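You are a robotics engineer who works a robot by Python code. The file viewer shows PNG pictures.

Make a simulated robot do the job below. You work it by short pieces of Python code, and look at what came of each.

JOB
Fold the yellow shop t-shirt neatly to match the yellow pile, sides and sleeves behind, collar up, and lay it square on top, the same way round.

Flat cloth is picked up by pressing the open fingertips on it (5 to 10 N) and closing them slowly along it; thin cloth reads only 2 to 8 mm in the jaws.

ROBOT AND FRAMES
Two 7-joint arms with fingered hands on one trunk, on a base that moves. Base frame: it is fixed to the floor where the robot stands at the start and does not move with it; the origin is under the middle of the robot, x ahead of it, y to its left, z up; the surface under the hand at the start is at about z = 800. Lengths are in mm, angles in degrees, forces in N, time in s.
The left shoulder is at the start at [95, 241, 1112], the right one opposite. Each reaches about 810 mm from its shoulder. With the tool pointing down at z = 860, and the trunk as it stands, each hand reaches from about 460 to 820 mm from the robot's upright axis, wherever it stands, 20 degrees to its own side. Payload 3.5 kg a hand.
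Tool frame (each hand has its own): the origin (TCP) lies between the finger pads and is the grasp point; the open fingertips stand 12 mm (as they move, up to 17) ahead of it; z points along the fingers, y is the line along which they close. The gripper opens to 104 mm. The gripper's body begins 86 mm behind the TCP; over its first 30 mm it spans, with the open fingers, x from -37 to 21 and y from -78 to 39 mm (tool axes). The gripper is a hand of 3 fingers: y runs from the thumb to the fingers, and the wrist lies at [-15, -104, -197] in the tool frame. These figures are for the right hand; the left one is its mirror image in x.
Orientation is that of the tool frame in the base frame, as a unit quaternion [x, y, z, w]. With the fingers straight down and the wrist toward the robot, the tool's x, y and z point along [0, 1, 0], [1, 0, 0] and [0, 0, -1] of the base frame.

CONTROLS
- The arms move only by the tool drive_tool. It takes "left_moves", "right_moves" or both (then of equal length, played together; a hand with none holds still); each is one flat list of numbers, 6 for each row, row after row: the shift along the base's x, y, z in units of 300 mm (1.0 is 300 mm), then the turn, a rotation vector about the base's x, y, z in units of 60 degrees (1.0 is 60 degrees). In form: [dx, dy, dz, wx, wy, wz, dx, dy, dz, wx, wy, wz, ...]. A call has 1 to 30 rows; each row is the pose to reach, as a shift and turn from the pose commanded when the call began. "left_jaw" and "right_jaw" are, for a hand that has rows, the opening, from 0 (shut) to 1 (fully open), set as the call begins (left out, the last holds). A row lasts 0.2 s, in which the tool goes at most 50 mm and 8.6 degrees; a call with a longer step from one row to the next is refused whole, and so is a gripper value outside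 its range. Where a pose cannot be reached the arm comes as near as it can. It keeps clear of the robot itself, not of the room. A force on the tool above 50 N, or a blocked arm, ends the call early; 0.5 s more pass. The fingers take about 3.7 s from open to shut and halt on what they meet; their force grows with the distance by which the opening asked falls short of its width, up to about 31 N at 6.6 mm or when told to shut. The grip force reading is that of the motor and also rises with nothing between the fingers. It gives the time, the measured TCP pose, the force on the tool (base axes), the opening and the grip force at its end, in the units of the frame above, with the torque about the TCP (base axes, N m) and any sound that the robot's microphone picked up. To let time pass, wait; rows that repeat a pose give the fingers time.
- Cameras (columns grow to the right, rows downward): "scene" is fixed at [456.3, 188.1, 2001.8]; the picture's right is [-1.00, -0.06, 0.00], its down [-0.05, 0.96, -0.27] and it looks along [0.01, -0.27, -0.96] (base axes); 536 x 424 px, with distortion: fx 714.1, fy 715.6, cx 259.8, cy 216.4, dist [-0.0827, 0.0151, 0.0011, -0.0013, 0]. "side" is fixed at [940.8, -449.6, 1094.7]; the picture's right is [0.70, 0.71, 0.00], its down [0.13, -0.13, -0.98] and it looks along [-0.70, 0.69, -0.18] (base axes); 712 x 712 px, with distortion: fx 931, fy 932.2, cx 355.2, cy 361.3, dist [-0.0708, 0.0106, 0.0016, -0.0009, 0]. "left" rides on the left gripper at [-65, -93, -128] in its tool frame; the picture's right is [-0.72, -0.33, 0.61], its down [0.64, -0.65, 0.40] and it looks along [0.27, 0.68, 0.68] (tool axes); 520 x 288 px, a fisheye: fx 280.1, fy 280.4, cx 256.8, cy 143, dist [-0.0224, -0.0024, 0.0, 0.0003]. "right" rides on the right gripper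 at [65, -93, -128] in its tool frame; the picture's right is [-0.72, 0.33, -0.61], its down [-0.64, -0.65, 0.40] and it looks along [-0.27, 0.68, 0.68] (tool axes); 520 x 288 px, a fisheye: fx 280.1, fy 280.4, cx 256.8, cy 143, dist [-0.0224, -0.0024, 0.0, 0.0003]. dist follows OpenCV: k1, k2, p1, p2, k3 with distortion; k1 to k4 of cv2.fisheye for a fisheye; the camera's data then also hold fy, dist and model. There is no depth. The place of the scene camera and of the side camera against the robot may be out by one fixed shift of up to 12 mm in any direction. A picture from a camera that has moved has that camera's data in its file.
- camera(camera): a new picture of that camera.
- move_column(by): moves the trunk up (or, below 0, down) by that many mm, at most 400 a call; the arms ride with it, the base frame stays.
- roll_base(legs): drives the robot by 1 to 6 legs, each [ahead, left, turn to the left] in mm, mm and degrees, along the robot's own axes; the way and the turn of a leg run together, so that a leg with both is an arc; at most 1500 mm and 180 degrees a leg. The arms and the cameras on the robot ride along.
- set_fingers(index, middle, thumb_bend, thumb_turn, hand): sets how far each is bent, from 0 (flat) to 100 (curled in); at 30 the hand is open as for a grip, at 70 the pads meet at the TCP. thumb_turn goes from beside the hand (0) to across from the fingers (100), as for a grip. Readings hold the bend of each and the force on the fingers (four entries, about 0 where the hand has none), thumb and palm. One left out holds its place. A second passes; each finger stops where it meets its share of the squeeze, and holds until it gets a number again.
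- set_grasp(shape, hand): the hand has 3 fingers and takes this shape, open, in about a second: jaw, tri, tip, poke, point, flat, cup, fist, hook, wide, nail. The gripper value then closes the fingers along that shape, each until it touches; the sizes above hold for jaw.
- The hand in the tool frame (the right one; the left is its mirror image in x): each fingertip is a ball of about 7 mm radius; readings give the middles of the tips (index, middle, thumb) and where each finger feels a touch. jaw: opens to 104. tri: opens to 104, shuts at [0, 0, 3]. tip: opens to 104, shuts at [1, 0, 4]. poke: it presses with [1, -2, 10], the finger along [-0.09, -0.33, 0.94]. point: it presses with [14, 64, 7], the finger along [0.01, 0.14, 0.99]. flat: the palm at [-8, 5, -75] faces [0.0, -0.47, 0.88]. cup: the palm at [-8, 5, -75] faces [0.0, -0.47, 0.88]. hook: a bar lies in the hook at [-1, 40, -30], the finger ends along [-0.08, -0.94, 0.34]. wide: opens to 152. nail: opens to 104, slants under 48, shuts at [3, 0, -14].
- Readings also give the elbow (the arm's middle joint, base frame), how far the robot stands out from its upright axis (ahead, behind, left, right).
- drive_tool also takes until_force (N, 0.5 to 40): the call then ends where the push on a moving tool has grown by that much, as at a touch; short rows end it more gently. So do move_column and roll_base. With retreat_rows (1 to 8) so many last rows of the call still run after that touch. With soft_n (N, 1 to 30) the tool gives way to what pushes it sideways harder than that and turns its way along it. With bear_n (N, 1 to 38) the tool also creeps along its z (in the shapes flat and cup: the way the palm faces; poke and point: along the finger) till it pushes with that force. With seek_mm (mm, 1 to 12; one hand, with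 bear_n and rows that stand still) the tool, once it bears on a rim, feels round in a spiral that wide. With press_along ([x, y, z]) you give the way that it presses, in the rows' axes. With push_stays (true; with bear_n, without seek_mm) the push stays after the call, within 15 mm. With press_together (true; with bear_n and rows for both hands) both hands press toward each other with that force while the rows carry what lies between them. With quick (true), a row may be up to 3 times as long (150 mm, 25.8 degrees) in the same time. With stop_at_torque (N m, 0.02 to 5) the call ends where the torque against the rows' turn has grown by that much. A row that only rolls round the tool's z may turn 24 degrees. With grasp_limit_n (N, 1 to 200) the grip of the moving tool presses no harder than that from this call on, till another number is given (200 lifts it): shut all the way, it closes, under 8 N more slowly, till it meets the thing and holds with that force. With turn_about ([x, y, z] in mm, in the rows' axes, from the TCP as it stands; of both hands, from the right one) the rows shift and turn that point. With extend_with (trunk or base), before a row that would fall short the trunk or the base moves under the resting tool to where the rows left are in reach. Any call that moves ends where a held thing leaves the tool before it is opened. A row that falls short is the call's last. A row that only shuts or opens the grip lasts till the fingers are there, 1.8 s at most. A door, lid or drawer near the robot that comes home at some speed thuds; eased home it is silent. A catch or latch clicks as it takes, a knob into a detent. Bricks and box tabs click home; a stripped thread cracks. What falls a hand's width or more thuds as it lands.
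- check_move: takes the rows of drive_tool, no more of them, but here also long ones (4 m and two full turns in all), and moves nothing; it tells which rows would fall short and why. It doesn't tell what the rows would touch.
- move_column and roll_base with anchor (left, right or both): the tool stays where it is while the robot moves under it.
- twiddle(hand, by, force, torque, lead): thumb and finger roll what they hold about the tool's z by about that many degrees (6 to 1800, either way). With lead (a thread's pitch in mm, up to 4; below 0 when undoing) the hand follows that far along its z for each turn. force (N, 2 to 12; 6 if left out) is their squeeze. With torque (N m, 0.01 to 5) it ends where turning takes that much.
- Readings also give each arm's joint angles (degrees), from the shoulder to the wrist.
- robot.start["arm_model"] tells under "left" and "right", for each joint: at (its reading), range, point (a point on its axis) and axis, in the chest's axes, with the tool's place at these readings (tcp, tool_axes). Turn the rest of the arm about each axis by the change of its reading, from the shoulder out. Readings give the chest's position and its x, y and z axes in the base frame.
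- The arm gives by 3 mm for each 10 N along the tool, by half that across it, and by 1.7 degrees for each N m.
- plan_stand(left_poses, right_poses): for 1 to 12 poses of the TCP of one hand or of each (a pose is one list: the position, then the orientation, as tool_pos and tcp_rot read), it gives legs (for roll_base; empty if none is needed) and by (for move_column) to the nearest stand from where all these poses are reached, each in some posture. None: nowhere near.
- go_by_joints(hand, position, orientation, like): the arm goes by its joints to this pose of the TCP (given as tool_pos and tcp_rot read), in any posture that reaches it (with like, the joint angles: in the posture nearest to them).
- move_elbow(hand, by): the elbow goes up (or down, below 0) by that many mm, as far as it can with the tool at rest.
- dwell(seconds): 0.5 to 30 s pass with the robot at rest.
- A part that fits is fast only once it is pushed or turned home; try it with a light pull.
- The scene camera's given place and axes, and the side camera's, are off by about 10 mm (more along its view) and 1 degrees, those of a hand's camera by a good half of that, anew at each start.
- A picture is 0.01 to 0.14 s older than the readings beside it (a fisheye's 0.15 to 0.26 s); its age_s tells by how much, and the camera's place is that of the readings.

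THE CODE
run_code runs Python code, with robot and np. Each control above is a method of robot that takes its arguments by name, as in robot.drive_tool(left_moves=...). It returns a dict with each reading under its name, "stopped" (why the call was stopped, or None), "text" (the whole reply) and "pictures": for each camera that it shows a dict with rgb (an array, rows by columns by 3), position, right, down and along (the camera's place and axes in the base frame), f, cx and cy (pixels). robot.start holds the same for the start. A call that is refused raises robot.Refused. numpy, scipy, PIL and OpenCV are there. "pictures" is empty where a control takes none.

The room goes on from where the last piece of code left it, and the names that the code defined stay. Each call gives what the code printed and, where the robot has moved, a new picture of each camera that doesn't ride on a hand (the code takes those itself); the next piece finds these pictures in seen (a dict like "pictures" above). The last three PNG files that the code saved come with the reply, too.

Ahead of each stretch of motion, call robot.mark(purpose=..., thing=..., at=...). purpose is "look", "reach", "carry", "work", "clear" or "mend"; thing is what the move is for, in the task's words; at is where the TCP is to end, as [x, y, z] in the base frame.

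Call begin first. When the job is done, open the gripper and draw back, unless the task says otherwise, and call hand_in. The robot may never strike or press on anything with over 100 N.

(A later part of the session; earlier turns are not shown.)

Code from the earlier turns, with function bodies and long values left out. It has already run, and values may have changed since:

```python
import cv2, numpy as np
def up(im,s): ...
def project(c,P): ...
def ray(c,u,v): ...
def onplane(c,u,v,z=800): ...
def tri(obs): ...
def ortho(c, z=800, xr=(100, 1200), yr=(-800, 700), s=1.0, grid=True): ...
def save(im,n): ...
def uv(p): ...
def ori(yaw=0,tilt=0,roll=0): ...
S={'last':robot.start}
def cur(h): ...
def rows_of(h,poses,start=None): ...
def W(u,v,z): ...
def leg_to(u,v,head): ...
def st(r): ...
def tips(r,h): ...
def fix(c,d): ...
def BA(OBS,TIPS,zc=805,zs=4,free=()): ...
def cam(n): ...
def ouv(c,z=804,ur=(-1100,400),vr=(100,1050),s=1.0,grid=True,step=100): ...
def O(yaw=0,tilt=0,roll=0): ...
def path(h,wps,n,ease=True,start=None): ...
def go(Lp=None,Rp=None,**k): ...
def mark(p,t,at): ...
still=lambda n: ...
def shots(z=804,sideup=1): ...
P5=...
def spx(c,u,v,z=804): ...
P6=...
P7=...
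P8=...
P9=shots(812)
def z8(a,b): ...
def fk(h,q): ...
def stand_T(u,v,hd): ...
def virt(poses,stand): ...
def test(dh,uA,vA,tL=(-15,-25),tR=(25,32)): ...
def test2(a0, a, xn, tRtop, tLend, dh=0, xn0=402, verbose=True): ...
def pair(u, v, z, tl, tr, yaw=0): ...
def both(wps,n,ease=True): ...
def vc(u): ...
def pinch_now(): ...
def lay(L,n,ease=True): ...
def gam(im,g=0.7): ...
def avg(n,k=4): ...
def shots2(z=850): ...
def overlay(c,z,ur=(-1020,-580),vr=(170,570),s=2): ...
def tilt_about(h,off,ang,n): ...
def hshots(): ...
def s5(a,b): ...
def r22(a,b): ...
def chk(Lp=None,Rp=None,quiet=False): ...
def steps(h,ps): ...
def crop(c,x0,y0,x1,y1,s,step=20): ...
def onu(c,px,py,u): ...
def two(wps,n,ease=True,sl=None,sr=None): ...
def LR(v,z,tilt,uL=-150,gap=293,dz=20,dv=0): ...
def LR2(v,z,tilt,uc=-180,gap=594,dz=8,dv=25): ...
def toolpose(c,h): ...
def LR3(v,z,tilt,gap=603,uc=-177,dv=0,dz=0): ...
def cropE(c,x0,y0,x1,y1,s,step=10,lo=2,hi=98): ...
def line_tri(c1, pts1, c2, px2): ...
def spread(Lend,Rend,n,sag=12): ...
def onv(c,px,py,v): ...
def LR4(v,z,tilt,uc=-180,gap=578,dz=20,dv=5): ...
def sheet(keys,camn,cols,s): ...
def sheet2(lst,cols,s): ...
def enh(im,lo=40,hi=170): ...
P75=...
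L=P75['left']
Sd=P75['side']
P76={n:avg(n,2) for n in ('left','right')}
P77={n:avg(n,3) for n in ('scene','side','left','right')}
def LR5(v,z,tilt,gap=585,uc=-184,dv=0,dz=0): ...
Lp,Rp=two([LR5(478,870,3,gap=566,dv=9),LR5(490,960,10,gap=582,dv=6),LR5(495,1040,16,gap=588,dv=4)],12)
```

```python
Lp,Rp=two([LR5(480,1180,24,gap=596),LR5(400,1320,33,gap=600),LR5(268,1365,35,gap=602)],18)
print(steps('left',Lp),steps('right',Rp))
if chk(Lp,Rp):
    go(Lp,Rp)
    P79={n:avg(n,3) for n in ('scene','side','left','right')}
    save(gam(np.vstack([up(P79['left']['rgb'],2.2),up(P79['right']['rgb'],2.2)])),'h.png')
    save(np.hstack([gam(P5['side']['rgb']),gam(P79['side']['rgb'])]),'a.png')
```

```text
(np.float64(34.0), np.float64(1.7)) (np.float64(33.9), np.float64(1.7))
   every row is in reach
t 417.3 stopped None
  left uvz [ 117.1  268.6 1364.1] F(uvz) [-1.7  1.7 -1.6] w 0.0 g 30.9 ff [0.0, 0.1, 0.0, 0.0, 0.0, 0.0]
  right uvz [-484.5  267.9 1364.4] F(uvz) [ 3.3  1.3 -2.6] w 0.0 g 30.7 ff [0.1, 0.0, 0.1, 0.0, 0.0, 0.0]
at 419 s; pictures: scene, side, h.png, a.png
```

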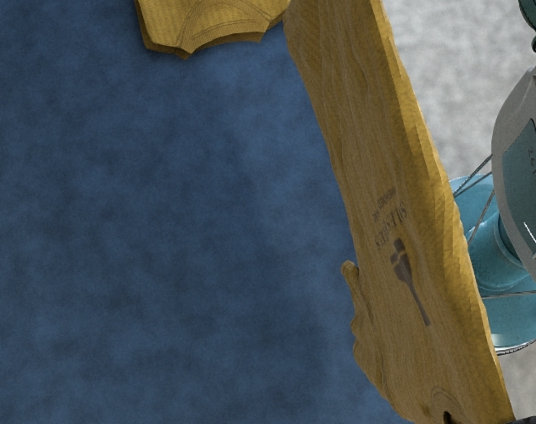

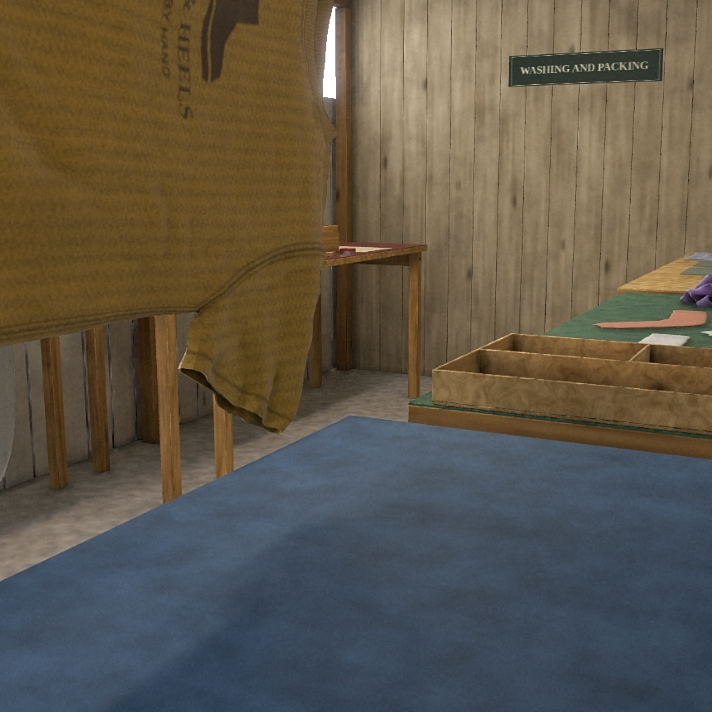

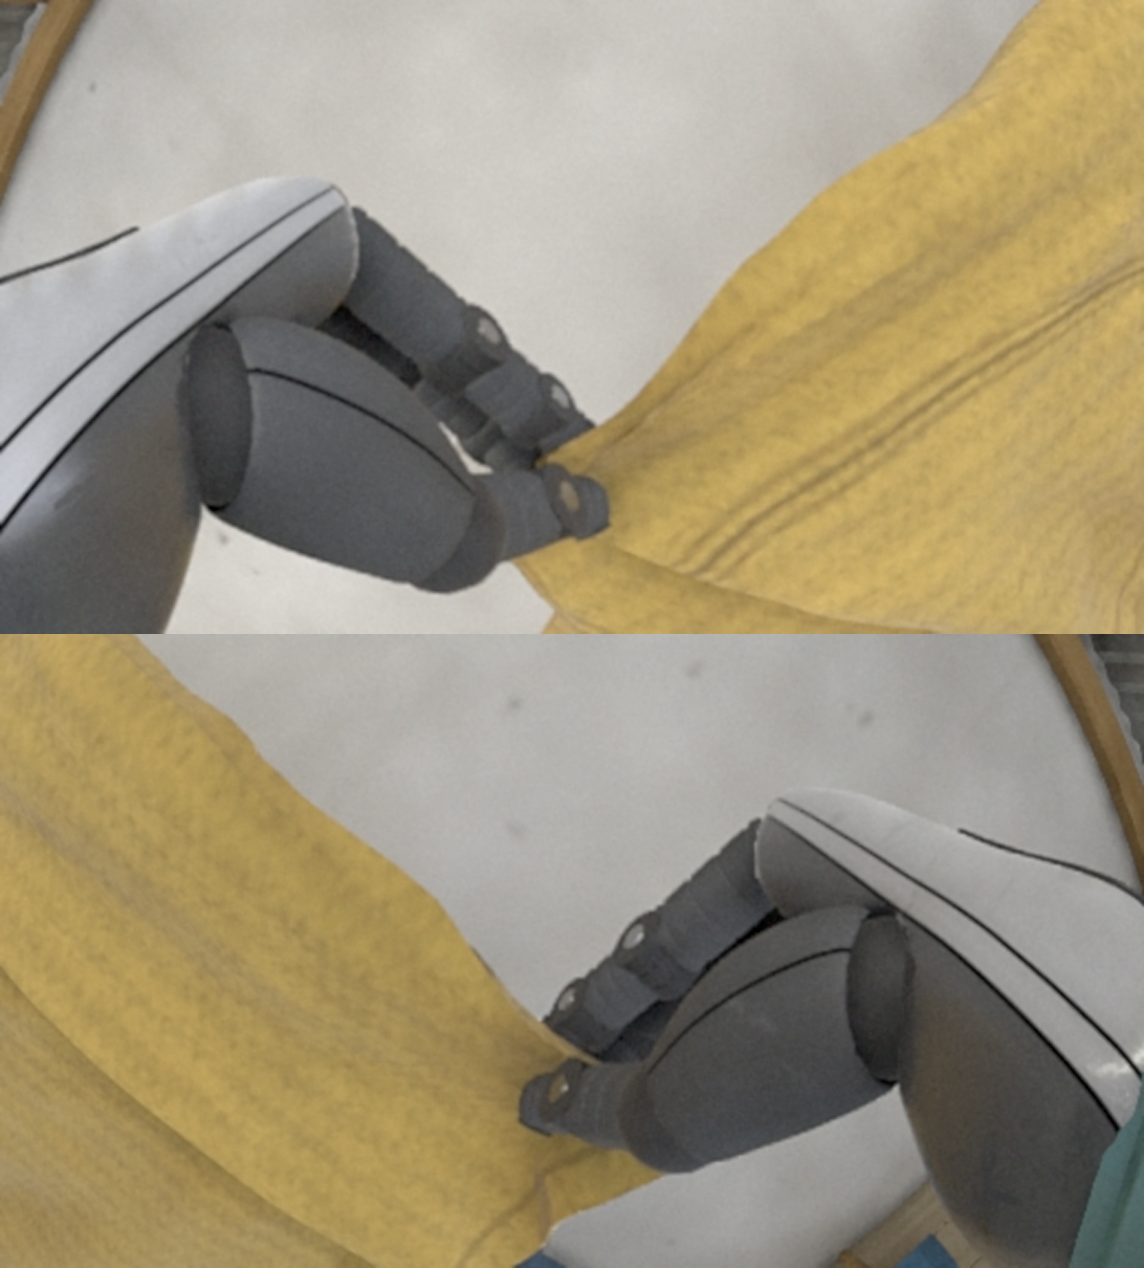

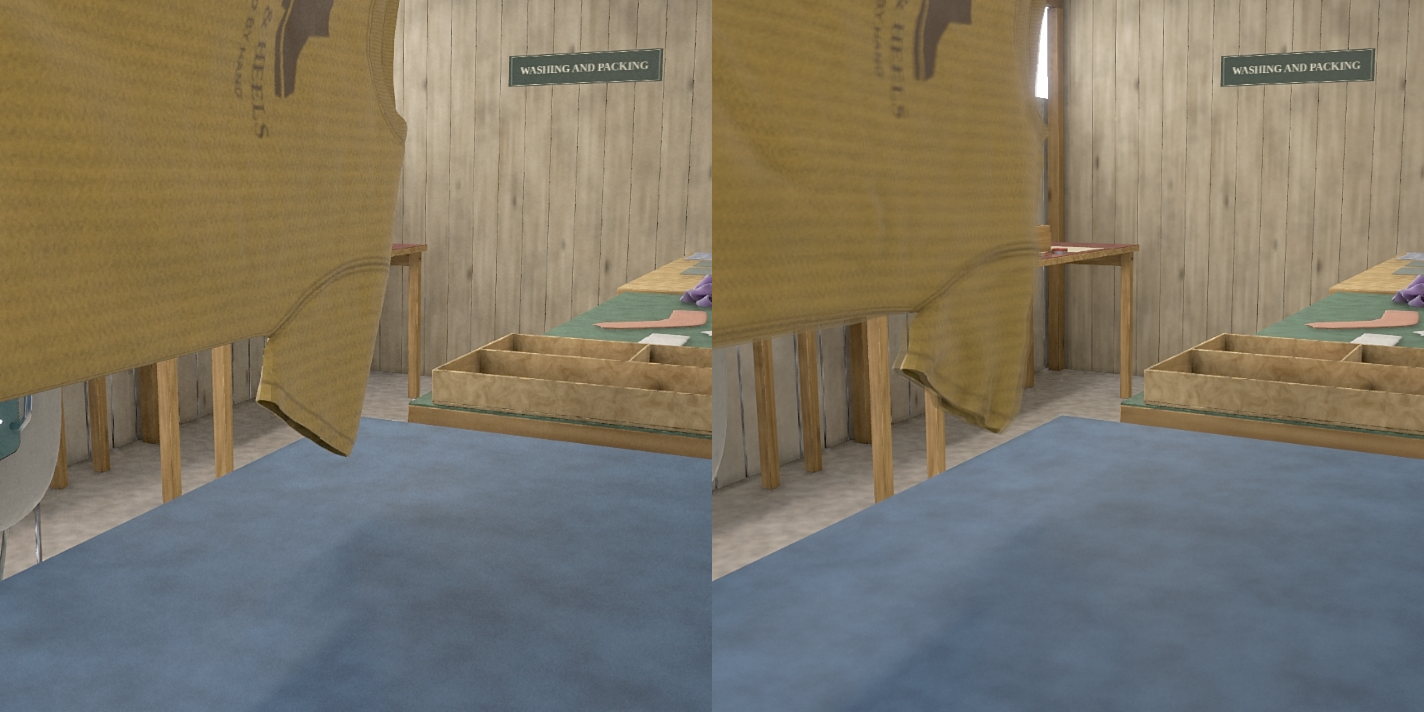

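```python
Sd=avg('side',3);Sc=avg('scene',3)
save(np.hstack([crop(Sd,0,0,400,460,1.8,step=20)]),'a.png')
save(crop(Sc,260,0,536,424,2.5,step=20),'b.png')
for nm,px in dict(S=(183,115),armpit=(200,312),bottom0=(0,347),bottom1=(100,325),cuff=(283,432),seam=(322,250),toe=(212,82)).items(): print(nm,onv(Sd,*px,280))
for v in (340,360):
  print(v,[(nm,onv(P5['side'],*px,v)) for nm,px in dict(S=(260,135),armpit=(270,337),bottom0=(0,398),cuff=(349,457)).items()])
print(uv(P5['left']['position']),uv(P79['left']['position']),uv(P6['left']['position']),uv(P7['left']['position']),uv(P8['left']['position']))
```

```text
S [-101.5  280.  1160.3]
armpit [-86.9 280.  996.9]
bottom0 [-306.1  280.  1000.9]
bottom1 [-210.8  280.  1002.4]
cuff [ 44.9 280.  859.5]
seam [ 130.2  280.  1036.2]
toe [ -59.7  280.  1190.3]
340 [('S', array([ -80. ,  340. , 1143.3])), ('armpit', array([-71. , 340. , 977.1])), ('bottom0', array([-362.5,  340. ,  984.4])), ('cuff', array([ 72.9, 340. , 833.8]))]
360 [('S', array([-111.4,  360. , 1141.3])), ('armpit', array([-102.8,  360. ,  983.1])), ('bottom0', array([-380.3,  360. ,  990. ])), ('cuff', array([ 34.2, 360. , 846.7]))]
[  68.5  203.3 1409.2] [  52.6  137.4 1414.5] [  70.   563.6 1091.4] [ 69.5 307.1 922.4] [ 69.5 232.6 874. ]
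at 421 s; pictures: a.png, b.png
```

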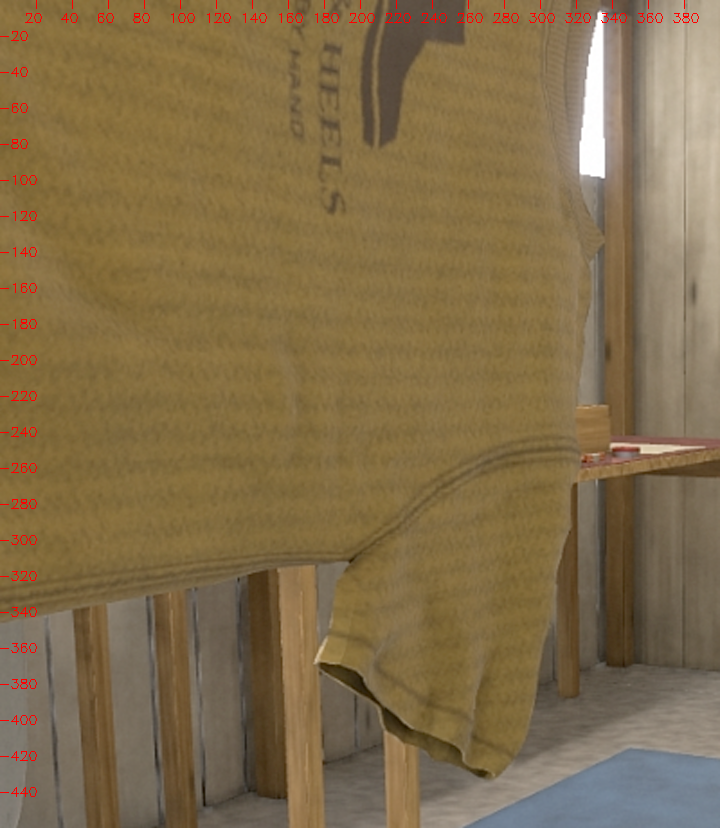

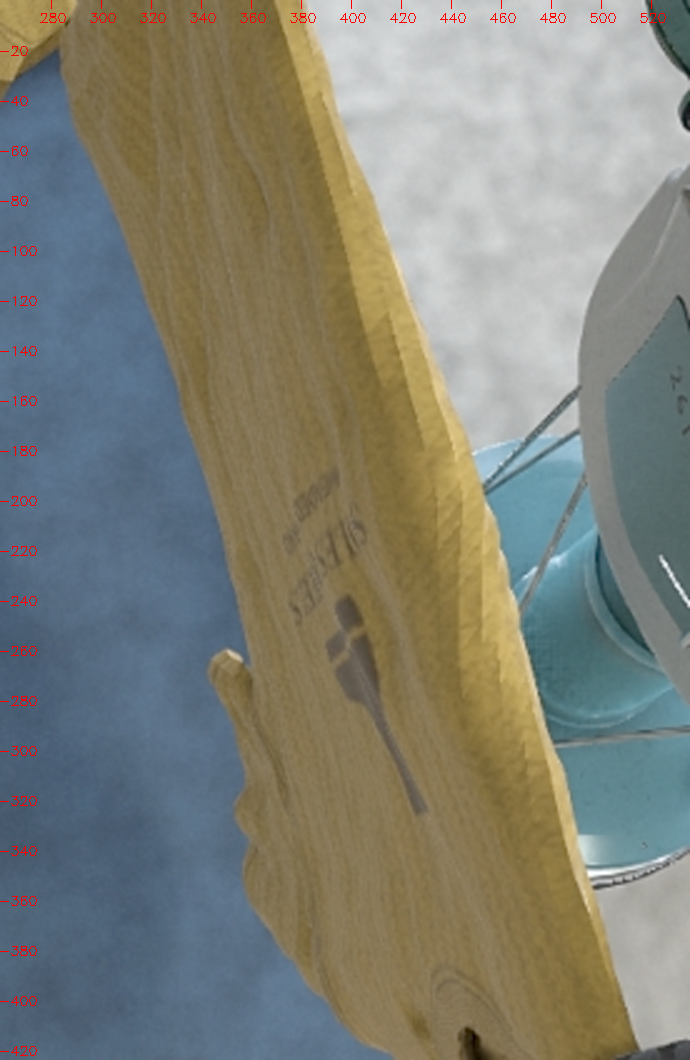

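```python
ims=[gam(ouv(P['scene'],z=808,ur=(-600,120),vr=(280,760),s=1.1,step=50)) for P in (P6,P7,P8,P9)]
save(np.vstack([np.hstack(ims[:2]),np.hstack(ims[2:])]),'a.png')
p,q=cur('left');print(uv(P79['left']['position'])-uv(p), q.inv().apply(P79['left']['position']-p))
off=q.inv().apply(P79['left']['position']-p)
Rc=np.array([P79['left'][k] for k in ('right','down','along')]).T;Rt=q.as_matrix().T@Rc
for k in ('P5','P6','P7','P8'):
    c=globals()[k]['left'];Q=np.array([c[k] for k in ('right','down','along')]).T@Rt.T
    print(k,uv(c['position']-Q@off),uv(Q[:,2]*100))
```

```text
[ -64.5 -131.2   50.4] [ -64.83363966  -78.52088616 -116.30630012]
P5 [ 133.1  334.8 1360. ] [  0.1  57.9 -81.6]
P6 [ 134.5  690.  1030.2] [ -0.3  50.2 -86.5]
P7 [134.3 435.4 865.4] [ -0.   53.  -84.8]
P8 [134.  363.5 823. ] [ -0.4  57.  -82.1]
at 421 s; pictures: a.png
```

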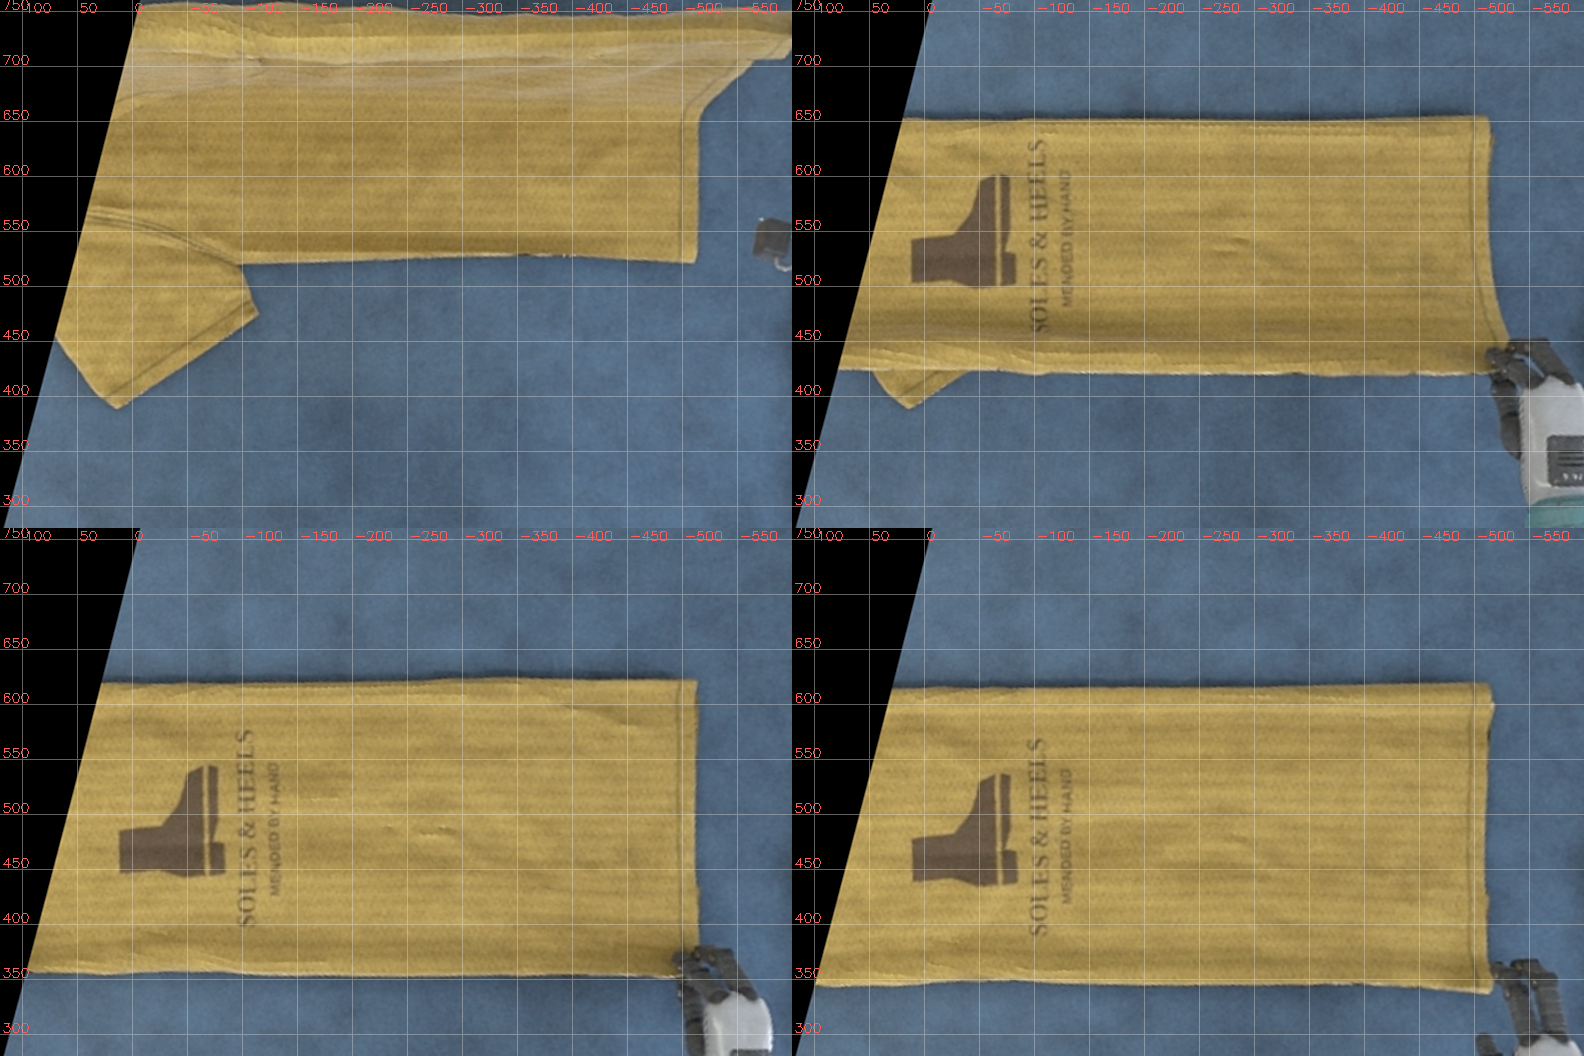

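```python
Lp,Rp=two([LR5(280,1312,35,gap=600),LR5(435,1175,33,gap=600),LR5(594,1027,30,gap=600)],22)
print(steps('left',Lp),steps('right',Rp))
L2,R2=two([LR5(340,865,32,gap=600),LR5(266,823,35,gap=600)],4,sl=Lp[-1],sr=Rp[-1])
if chk(Lp+L2,Rp+R2):
    go(Lp,Rp)
    P80={n:avg(n,3) for n in ('scene','side','left','right')}
    save(gam(ouv(P80['scene'],z=806,ur=(-640,140),vr=(200,700),s=1.5,step=50)),'a.png')
```

```text
(np.float64(29.1), np.float64(0.4)) (np.float64(29.0), np.float64(0.4))
   every row is in reach
t 426.0 stopped None
  left uvz [ 115.9  593.4 1027.4] F(uvz) [-1.6  1.4 -1.3] w 0.0 g 31.1 ff [0.0, 0.0, 0.1, 0.0, 0.0, 0.1]
  right uvz [-484.1  594.  1027. ] F(uvz) [ 3.3  1.1 -1.9] w 0.0 g 31.0 ff [0.0, 0.1, 0.0, 0.0, 0.1, 0.0]
at 427 s; pictures: scene, side, a.png
```

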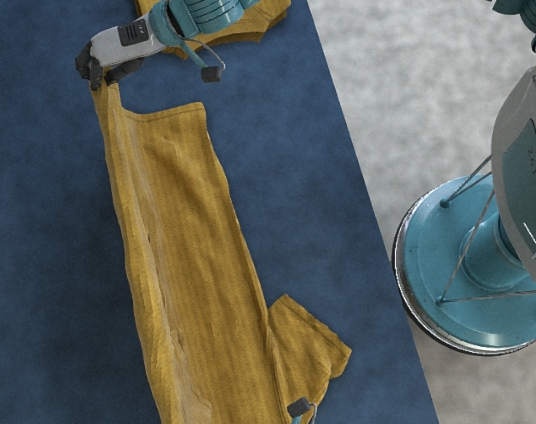

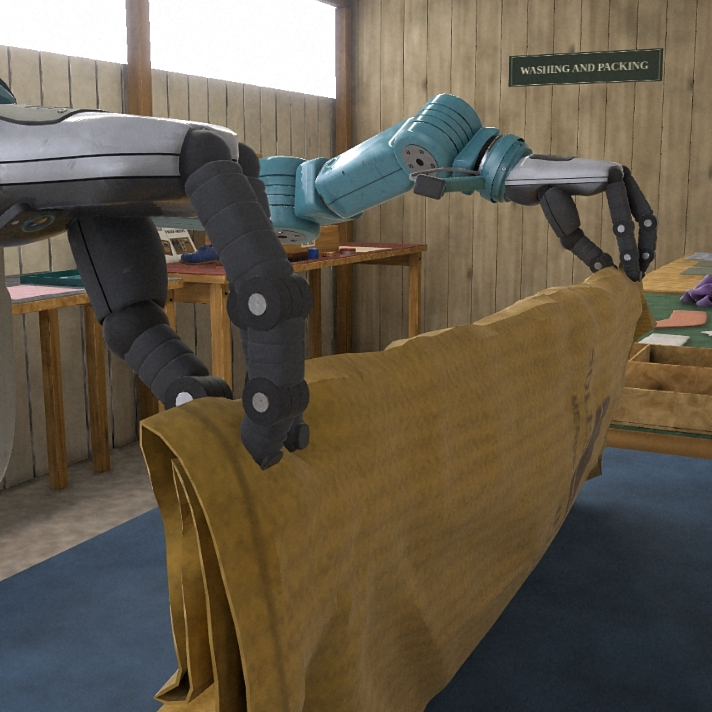

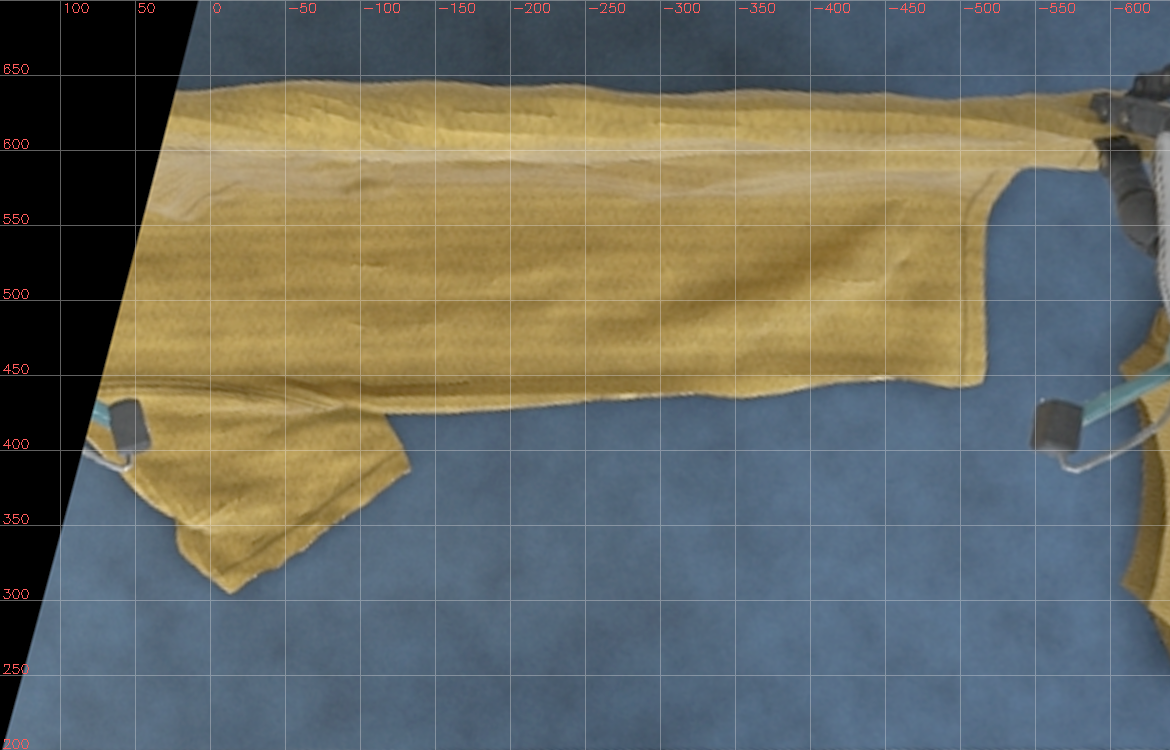

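```python
Lp,Rp=two([LR5(470,950,31,gap=600),LR5(340,865,32,gap=600)],16)
print(steps('left',Lp),steps('right',Rp))
go(Lp,Rp)
P81={n:avg(n,3) for n in ('scene','side','left','right')}
save(gam(ouv(P81['scene'],z=808,ur=(-640,140),vr=(200,700),s=1.5,step=50)),'a.png')
save(gam(np.vstack([up(P81['left']['rgb'],2.2),up(P81['right']['rgb'],2.2)])),'h.png')
```

```text
(np.float64(23.4), np.float64(0.2)) (np.float64(23.5), np.float64(0.2))
t 431.0 stopped None
  left uvz [115.9 340.3 864.9] F(uvz) [-0.9  1.7 -1. ] w 0.0 g 31.2 ff [0.0, 0.0, 0.0, 0.1, 0.0, 0.0]
  right uvz [-484.1  340.2  865.2] F(uvz) [ 2.9  1.1 -2.1] w 0.0 g 31.2 ff [0.0, 0.1, 0.0, 0.0, 0.0, 0.0]
at 431 s; pictures: scene, side, a.png, h.png
```

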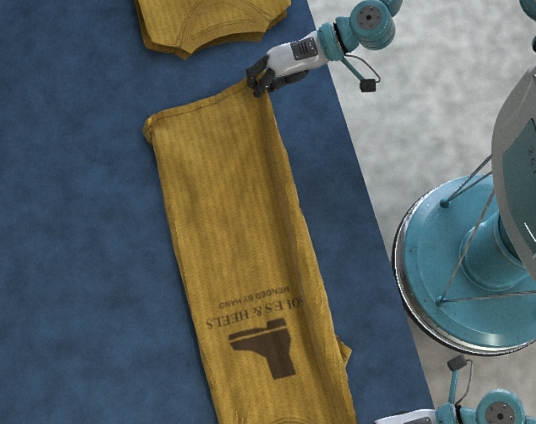

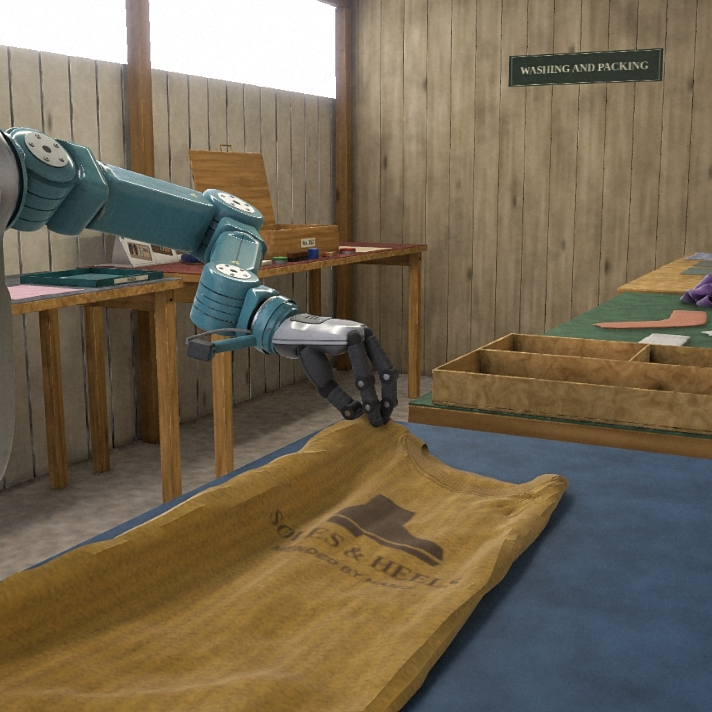

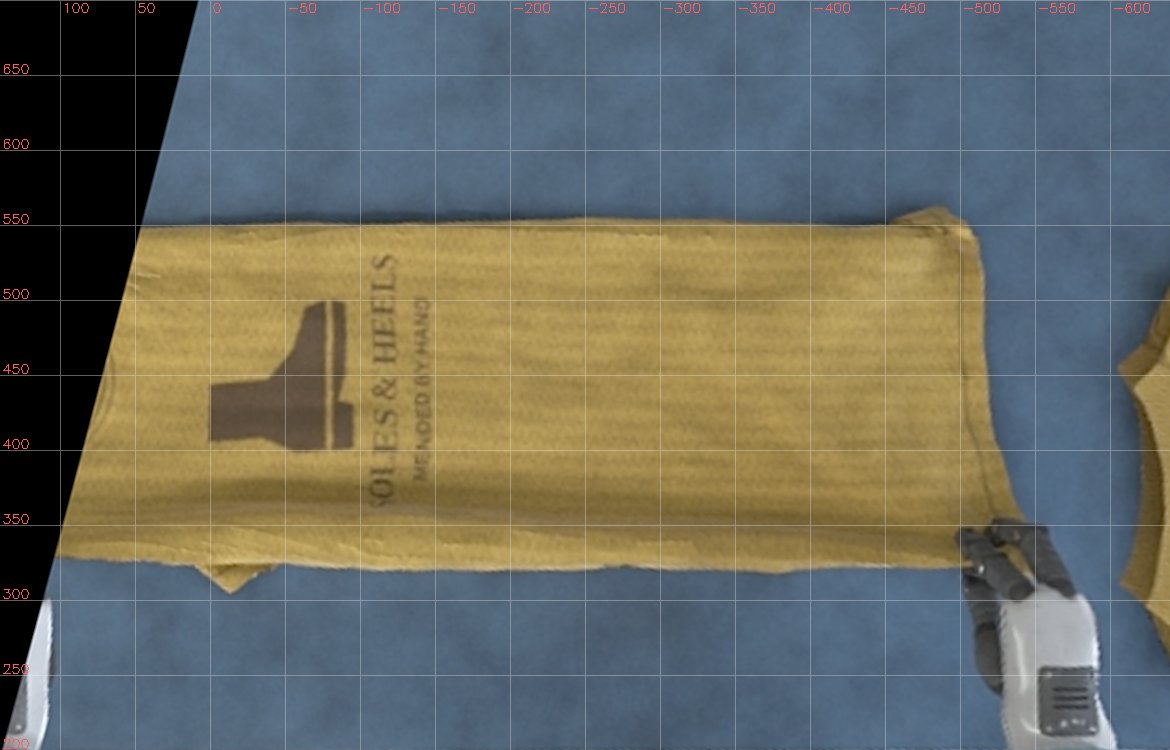

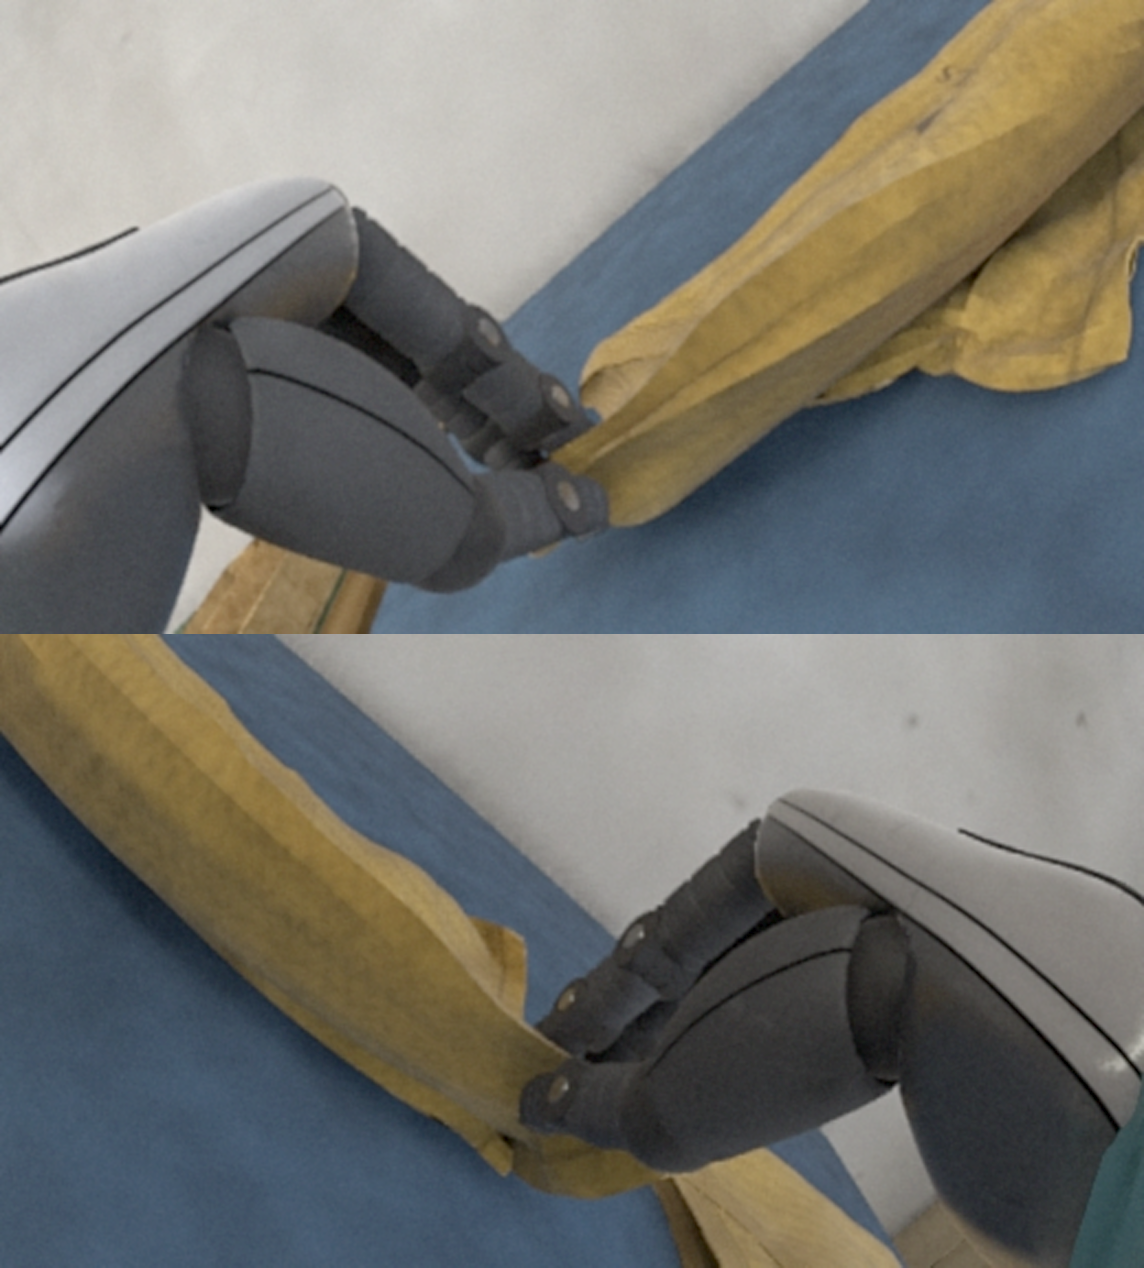

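```python
Lp,Rp=two([LR5(298,838,34,gap=600),LR5(264,824,35,gap=600)],8)
print(steps('left',Lp),steps('right',Rp))
if chk(Lp,Rp):
    go(Lp,Rp)
    P82={n:avg(n,3) for n in ('scene','side','left','right')}
    save(gam(ouv(P82['scene'],z=808,ur=(-640,140),vr=(180,620),s=1.5,step=50)),'a.png')
    save(gam(np.vstack([up(P82['left']['rgb'],2.2),up(P82['right']['rgb'],2.2)])),'h.png')
```

```text
(np.float64(13.4), np.float64(0.6)) (np.float64(13.4), np.float64(0.6))
   every row is in reach
t 433.4 stopped None
  left uvz [116.6 263.8 824.5] F(uvz) [-1.4  2.5 -0.7] w 0.0 g 31.0 ff [0.0, 0.0, 0.0, 0.0, 0.1, 0.0]
  right uvz [-484.2  264.   823.9] F(uvz) [ 3.   1.6 -2.3] w 0.0 g 30.8 ff [0.0, 0.1, 0.1, 0.0, 0.1, 0.0]
at 435 s; pictures: scene, side, a.png, h.png
```

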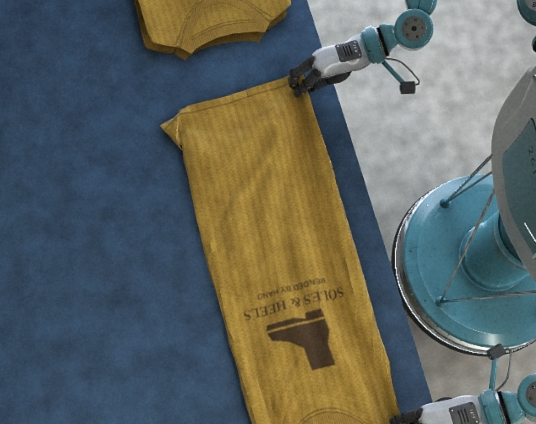

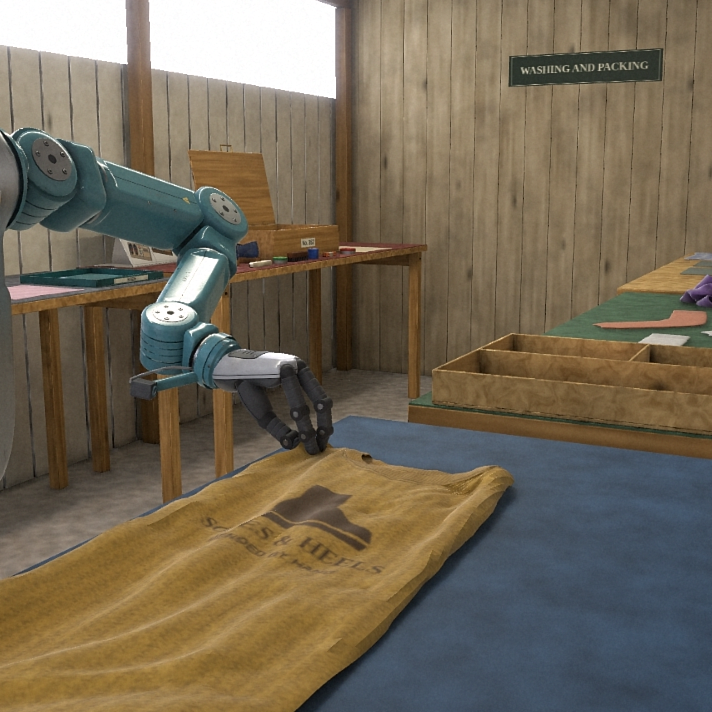

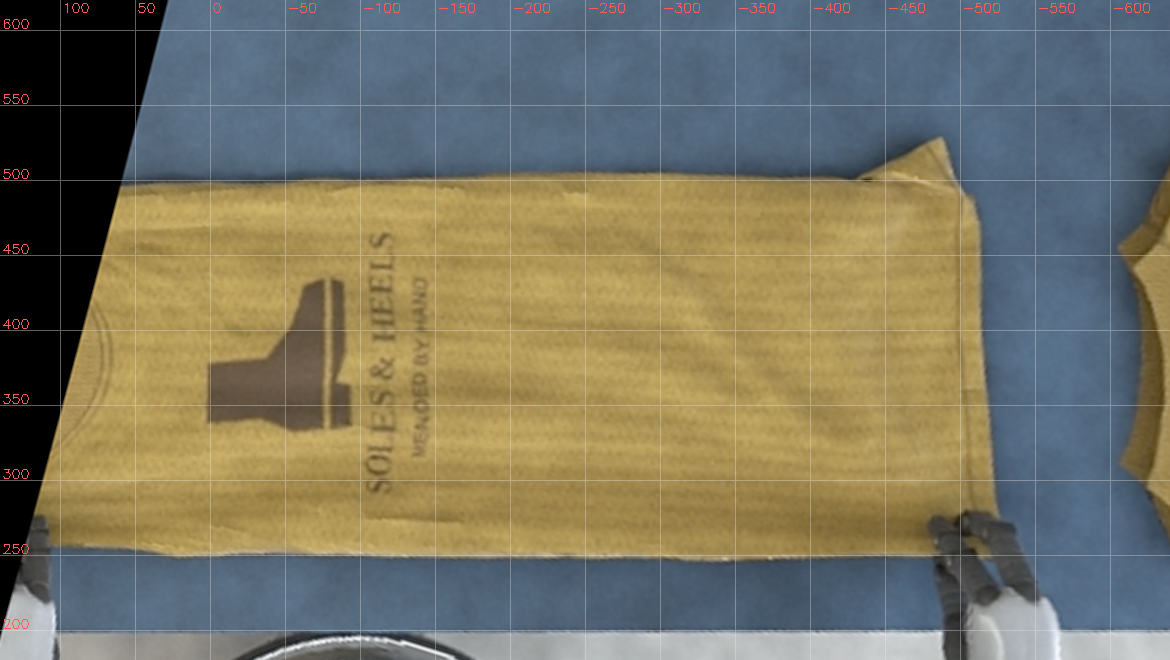

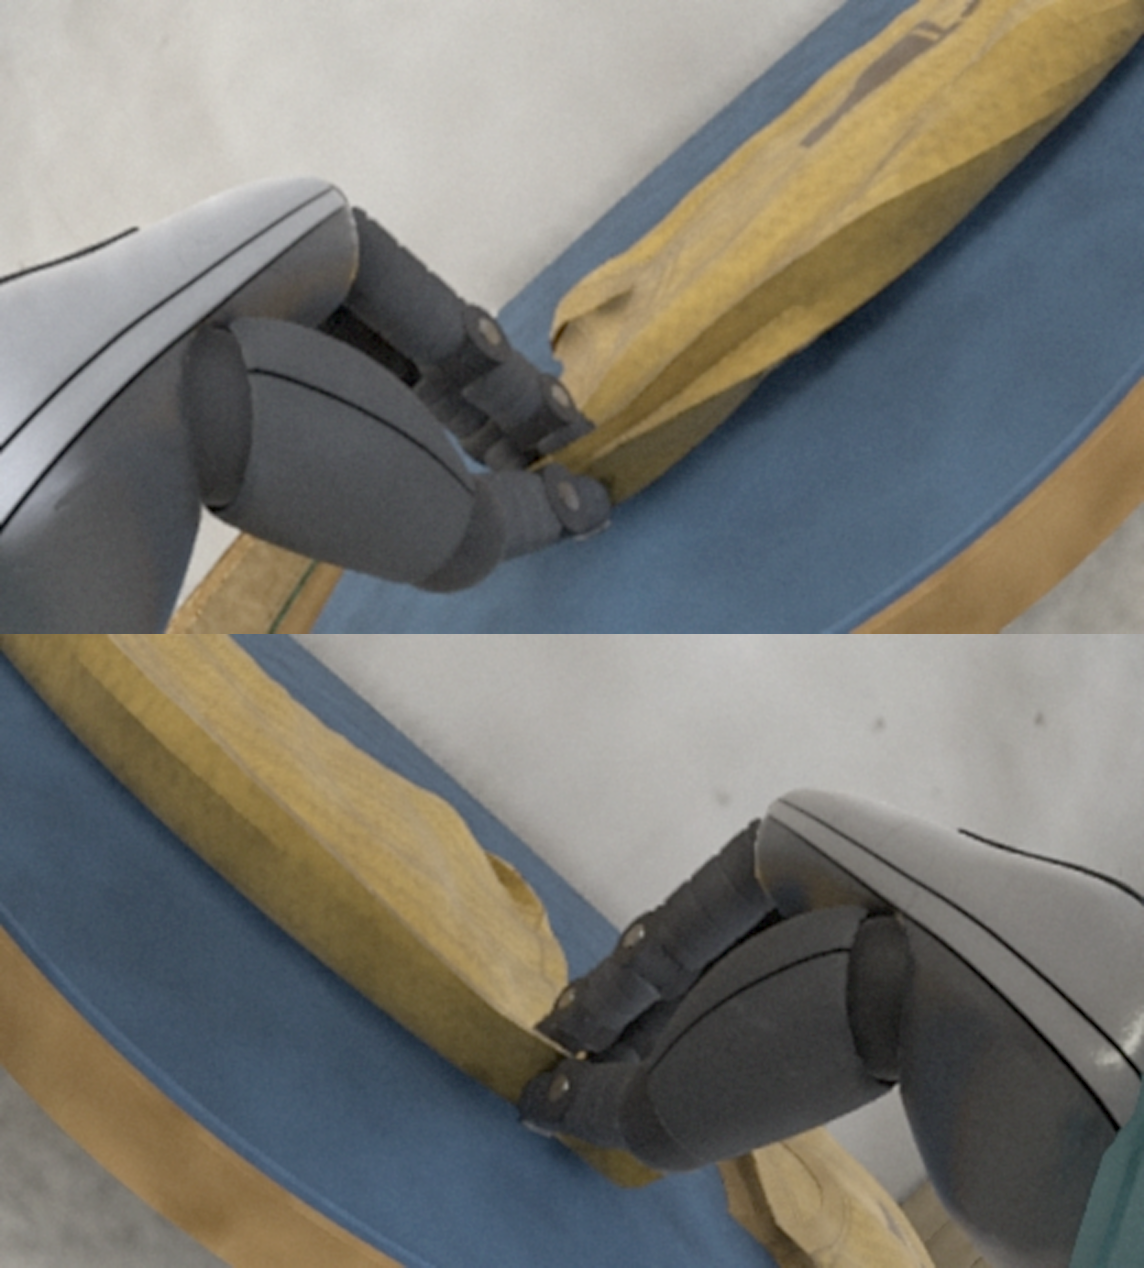

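```python
mark('clear','yellow t-shirt',W(-484,250,900))
pl,ql=cur('left');pr,qr=cur('right')
Lp,Rp=two([LR5(262,830,35,gap=598)],4,ease=False)
L2,R2=two([LR5(250,846,34,gap=598),LR5(262,900,25,gap=590)],6,sl=Lp[-1],sr=Rp[-1])
if chk(Lp+L2,Rp+R2):
    go(Lp+L2,Rp+R2,left_jaw=0.42,right_jaw=0.42)
    P83={n:avg(n,5) for n in ('scene','side','left','right')}
    save(gam(ouv(P83['scene'],z=808,ur=(-640,140),vr=(180,620),s=1.5,step=50)),'a.png')
    save(gam(np.vstack([up(P83['left']['rgb'],2.2),up(P83['right']['rgb'],2.2)])),'h.png')
    HC={}
    for h in ('left','right'):
        p,q=cur(h);c=P83[h];HC[h]=(q.inv().apply(c['position']-p),q.as_matrix().T@np.array([c[k] for k in ('right','down','along')]).T)
    def tcp_of(c,h):
        off,Rt=HC[h];Q=np.array([c[k] for k in ('right','down','along')]).T@Rt.T
        return uv(c['position']-Q@off).round().tolist(),uv(Q[:,2]*100).round().tolist(),uv(Q[:,1]*100).round().tolist()
    for k in range(10,19):
        P=globals()['P%d'%k];print(k,'L',tcp_of(P['left'],'left'),'R',tcp_of(P['right'],'right'))
```

```text
left hand would fall short: row 6, 7, 8, 9, 10 (row 6: joint 4 at its end (1 is at the shoulder); short by 15.0 mm and 1.0 degrees; the last pose is in reach with the tru | right hand would fall short: row 6, 7, 8, 9, 10 (row 6: joint 4 at its end (1 is at the shoulder); short by 5.0 mm and 0.0 degrees; the last pose is in reach with the tru
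at 435 s; pictures: scene, side
```

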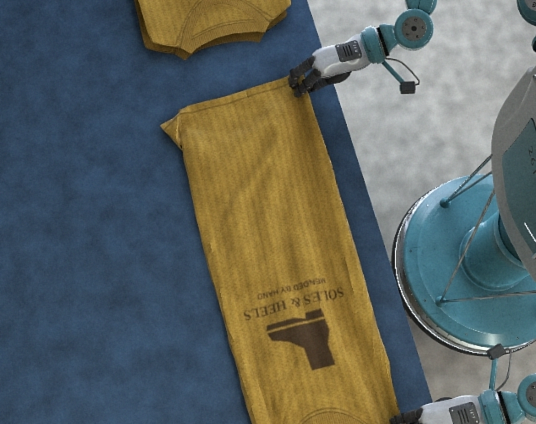

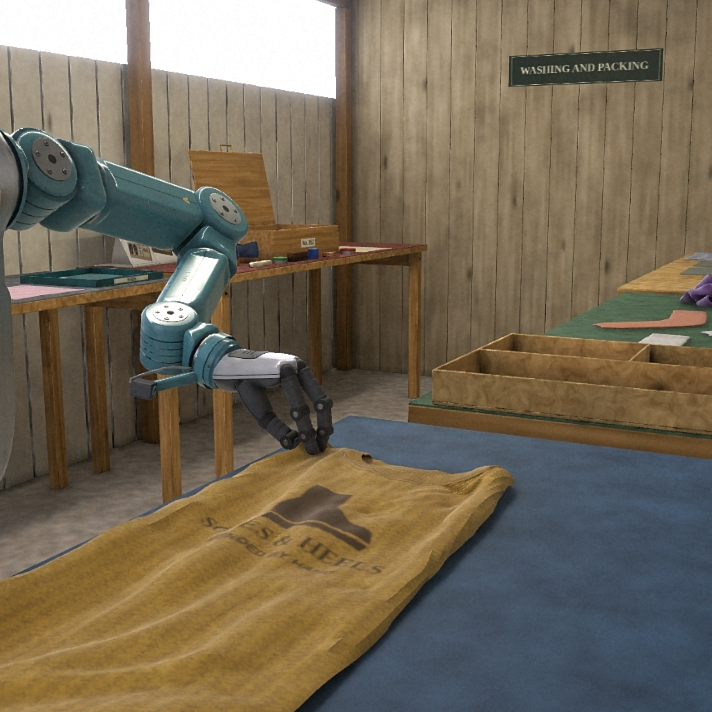

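```python
Lp,Rp=two([LR5(261,830,30,gap=598)],4,ease=False)
L2,R2=two([LR5(252,848,18,gap=598),LR5(256,900,6,gap=590)],7,sl=Lp[-1],sr=Rp[-1])
HC={}
for h in ('left','right'):
    p,q=cur(h);c=P82[h];HC[h]=(q.inv().apply(c['position']-p),q.as_matrix().T@np.array([c[k] for k in ('right','down','along')]).T)
def tcp_of(c,h):
    off,Rt=HC[h];Q=np.array([c[k] for k in ('right','down','along')]).T@Rt.T
    return uv(c['position']-Q@off).round().tolist(),uv(Q[:,2]*100).round().tolist(),uv(Q[:,1]*100).round().tolist()
for k in range(10,19):
    P=globals()['P%d'%k];print(k,'L',tcp_of(P['left'],'left'),'R',tcp_of(P['right'],'right'))
if chk(Lp+L2,Rp+R2):
    go(Lp+L2,Rp+R2,left_jaw=0.42,right_jaw=0.42)
    P83={n:avg(n,5) for n in ('scene','side','left','right')}
    save(gam(ouv(P83['scene'],z=808,ur=(-640,140),vr=(180,620),s=1.5,step=50)),'a.png')
    save(gam(np.vstack([up(P83['left']['rgb'],2.2),up(P83['right']['rgb'],2.2)])),'h.png')
```

```text
10 L ([-89.0, 294.0, 905.0], [-0.0, -1.0, -100.0], [-100.0, -0.0, 0.0]) R ([-88.0, 489.0, 905.0], [-0.0, 0.0, -100.0], [100.0, -0.0, -0.0])
11 L ([-172.0, 383.0, 905.0], [-0.0, -1.0, -100.0], [-100.0, 0.0, 0.0]) R ([-170.0, 578.0, 905.0], [-0.0, 0.0, -100.0], [100.0, -0.0, -0.0])
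12 L ([-174.0, 380.0, 816.0], [-1.0, 0.0, -100.0], [-100.0, 0.0, 1.0]) R ([-172.0, 578.0, 814.0], [-0.0, 1.0, -100.0], [100.0, -0.0, -0.0])
13 L ([-175.0, 379.0, 946.0], [0.0, -1.0, -100.0], [-100.0, -1.0, -0.0]) R ([-165.0, 580.0, 946.0], [7.0, -1.0, -100.0], [100.0, 1.0, 7.0])
14 L ([-108.0, 354.0, 1178.0], [7.0, 1.0, -100.0], [-100.0, 0.0, -7.0]) R ([-98.0, 556.0, 1182.0], [44.0, -1.0, -90.0], [90.0, -0.0, 44.0])
15 L ([-589.0, 268.0, 1178.0], [7.0, 0.0, -100.0], [-100.0, 2.0, -7.0]) R ([-577.0, 469.0, 1182.0], [44.0, -1.0, -90.0], [90.0, -1.0, 44.0])
16 L ([-721.0, 281.0, 1083.0], [14.0, -0.0, -99.0], [-99.0, 4.0, -14.0]) R ([-703.0, 481.0, 1088.0], [49.0, -2.0, -87.0], [87.0, -4.0, 49.0])
17 L ([-944.0, 287.0, 870.0], [27.0, -2.0, -96.0], [-96.0, 4.0, -27.0]) R ([-926.0, 488.0, 874.0], [50.0, -3.0, -86.0], [86.0, -3.0, 50.0])
18 L ([-891.0, 289.0, 1000.0], [0.0, -0.0, -100.0], [-100.0, 5.0, -0.0]) R ([-900.0, 480.0, 1000.0], [-0.0, -0.0, -100.0], [100.0, -4.0, -0.0])
   left hand would fall short: row 6, 7, 8, 9, 10, 11 (row 6: joint 4 at its end (1 is at the shoulder); short by 8.0 mm and 4.0 degrees; the last pose is in reach with the  | right hand would fall short: row 7, 8, 9, 10, 11 (row 7: joint 4 at its end (1 is at the shoulder); short by 6.0 mm and 2.0 degrees; another posture of the arm reaches th
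at 435 s; pictures: scene, side
```

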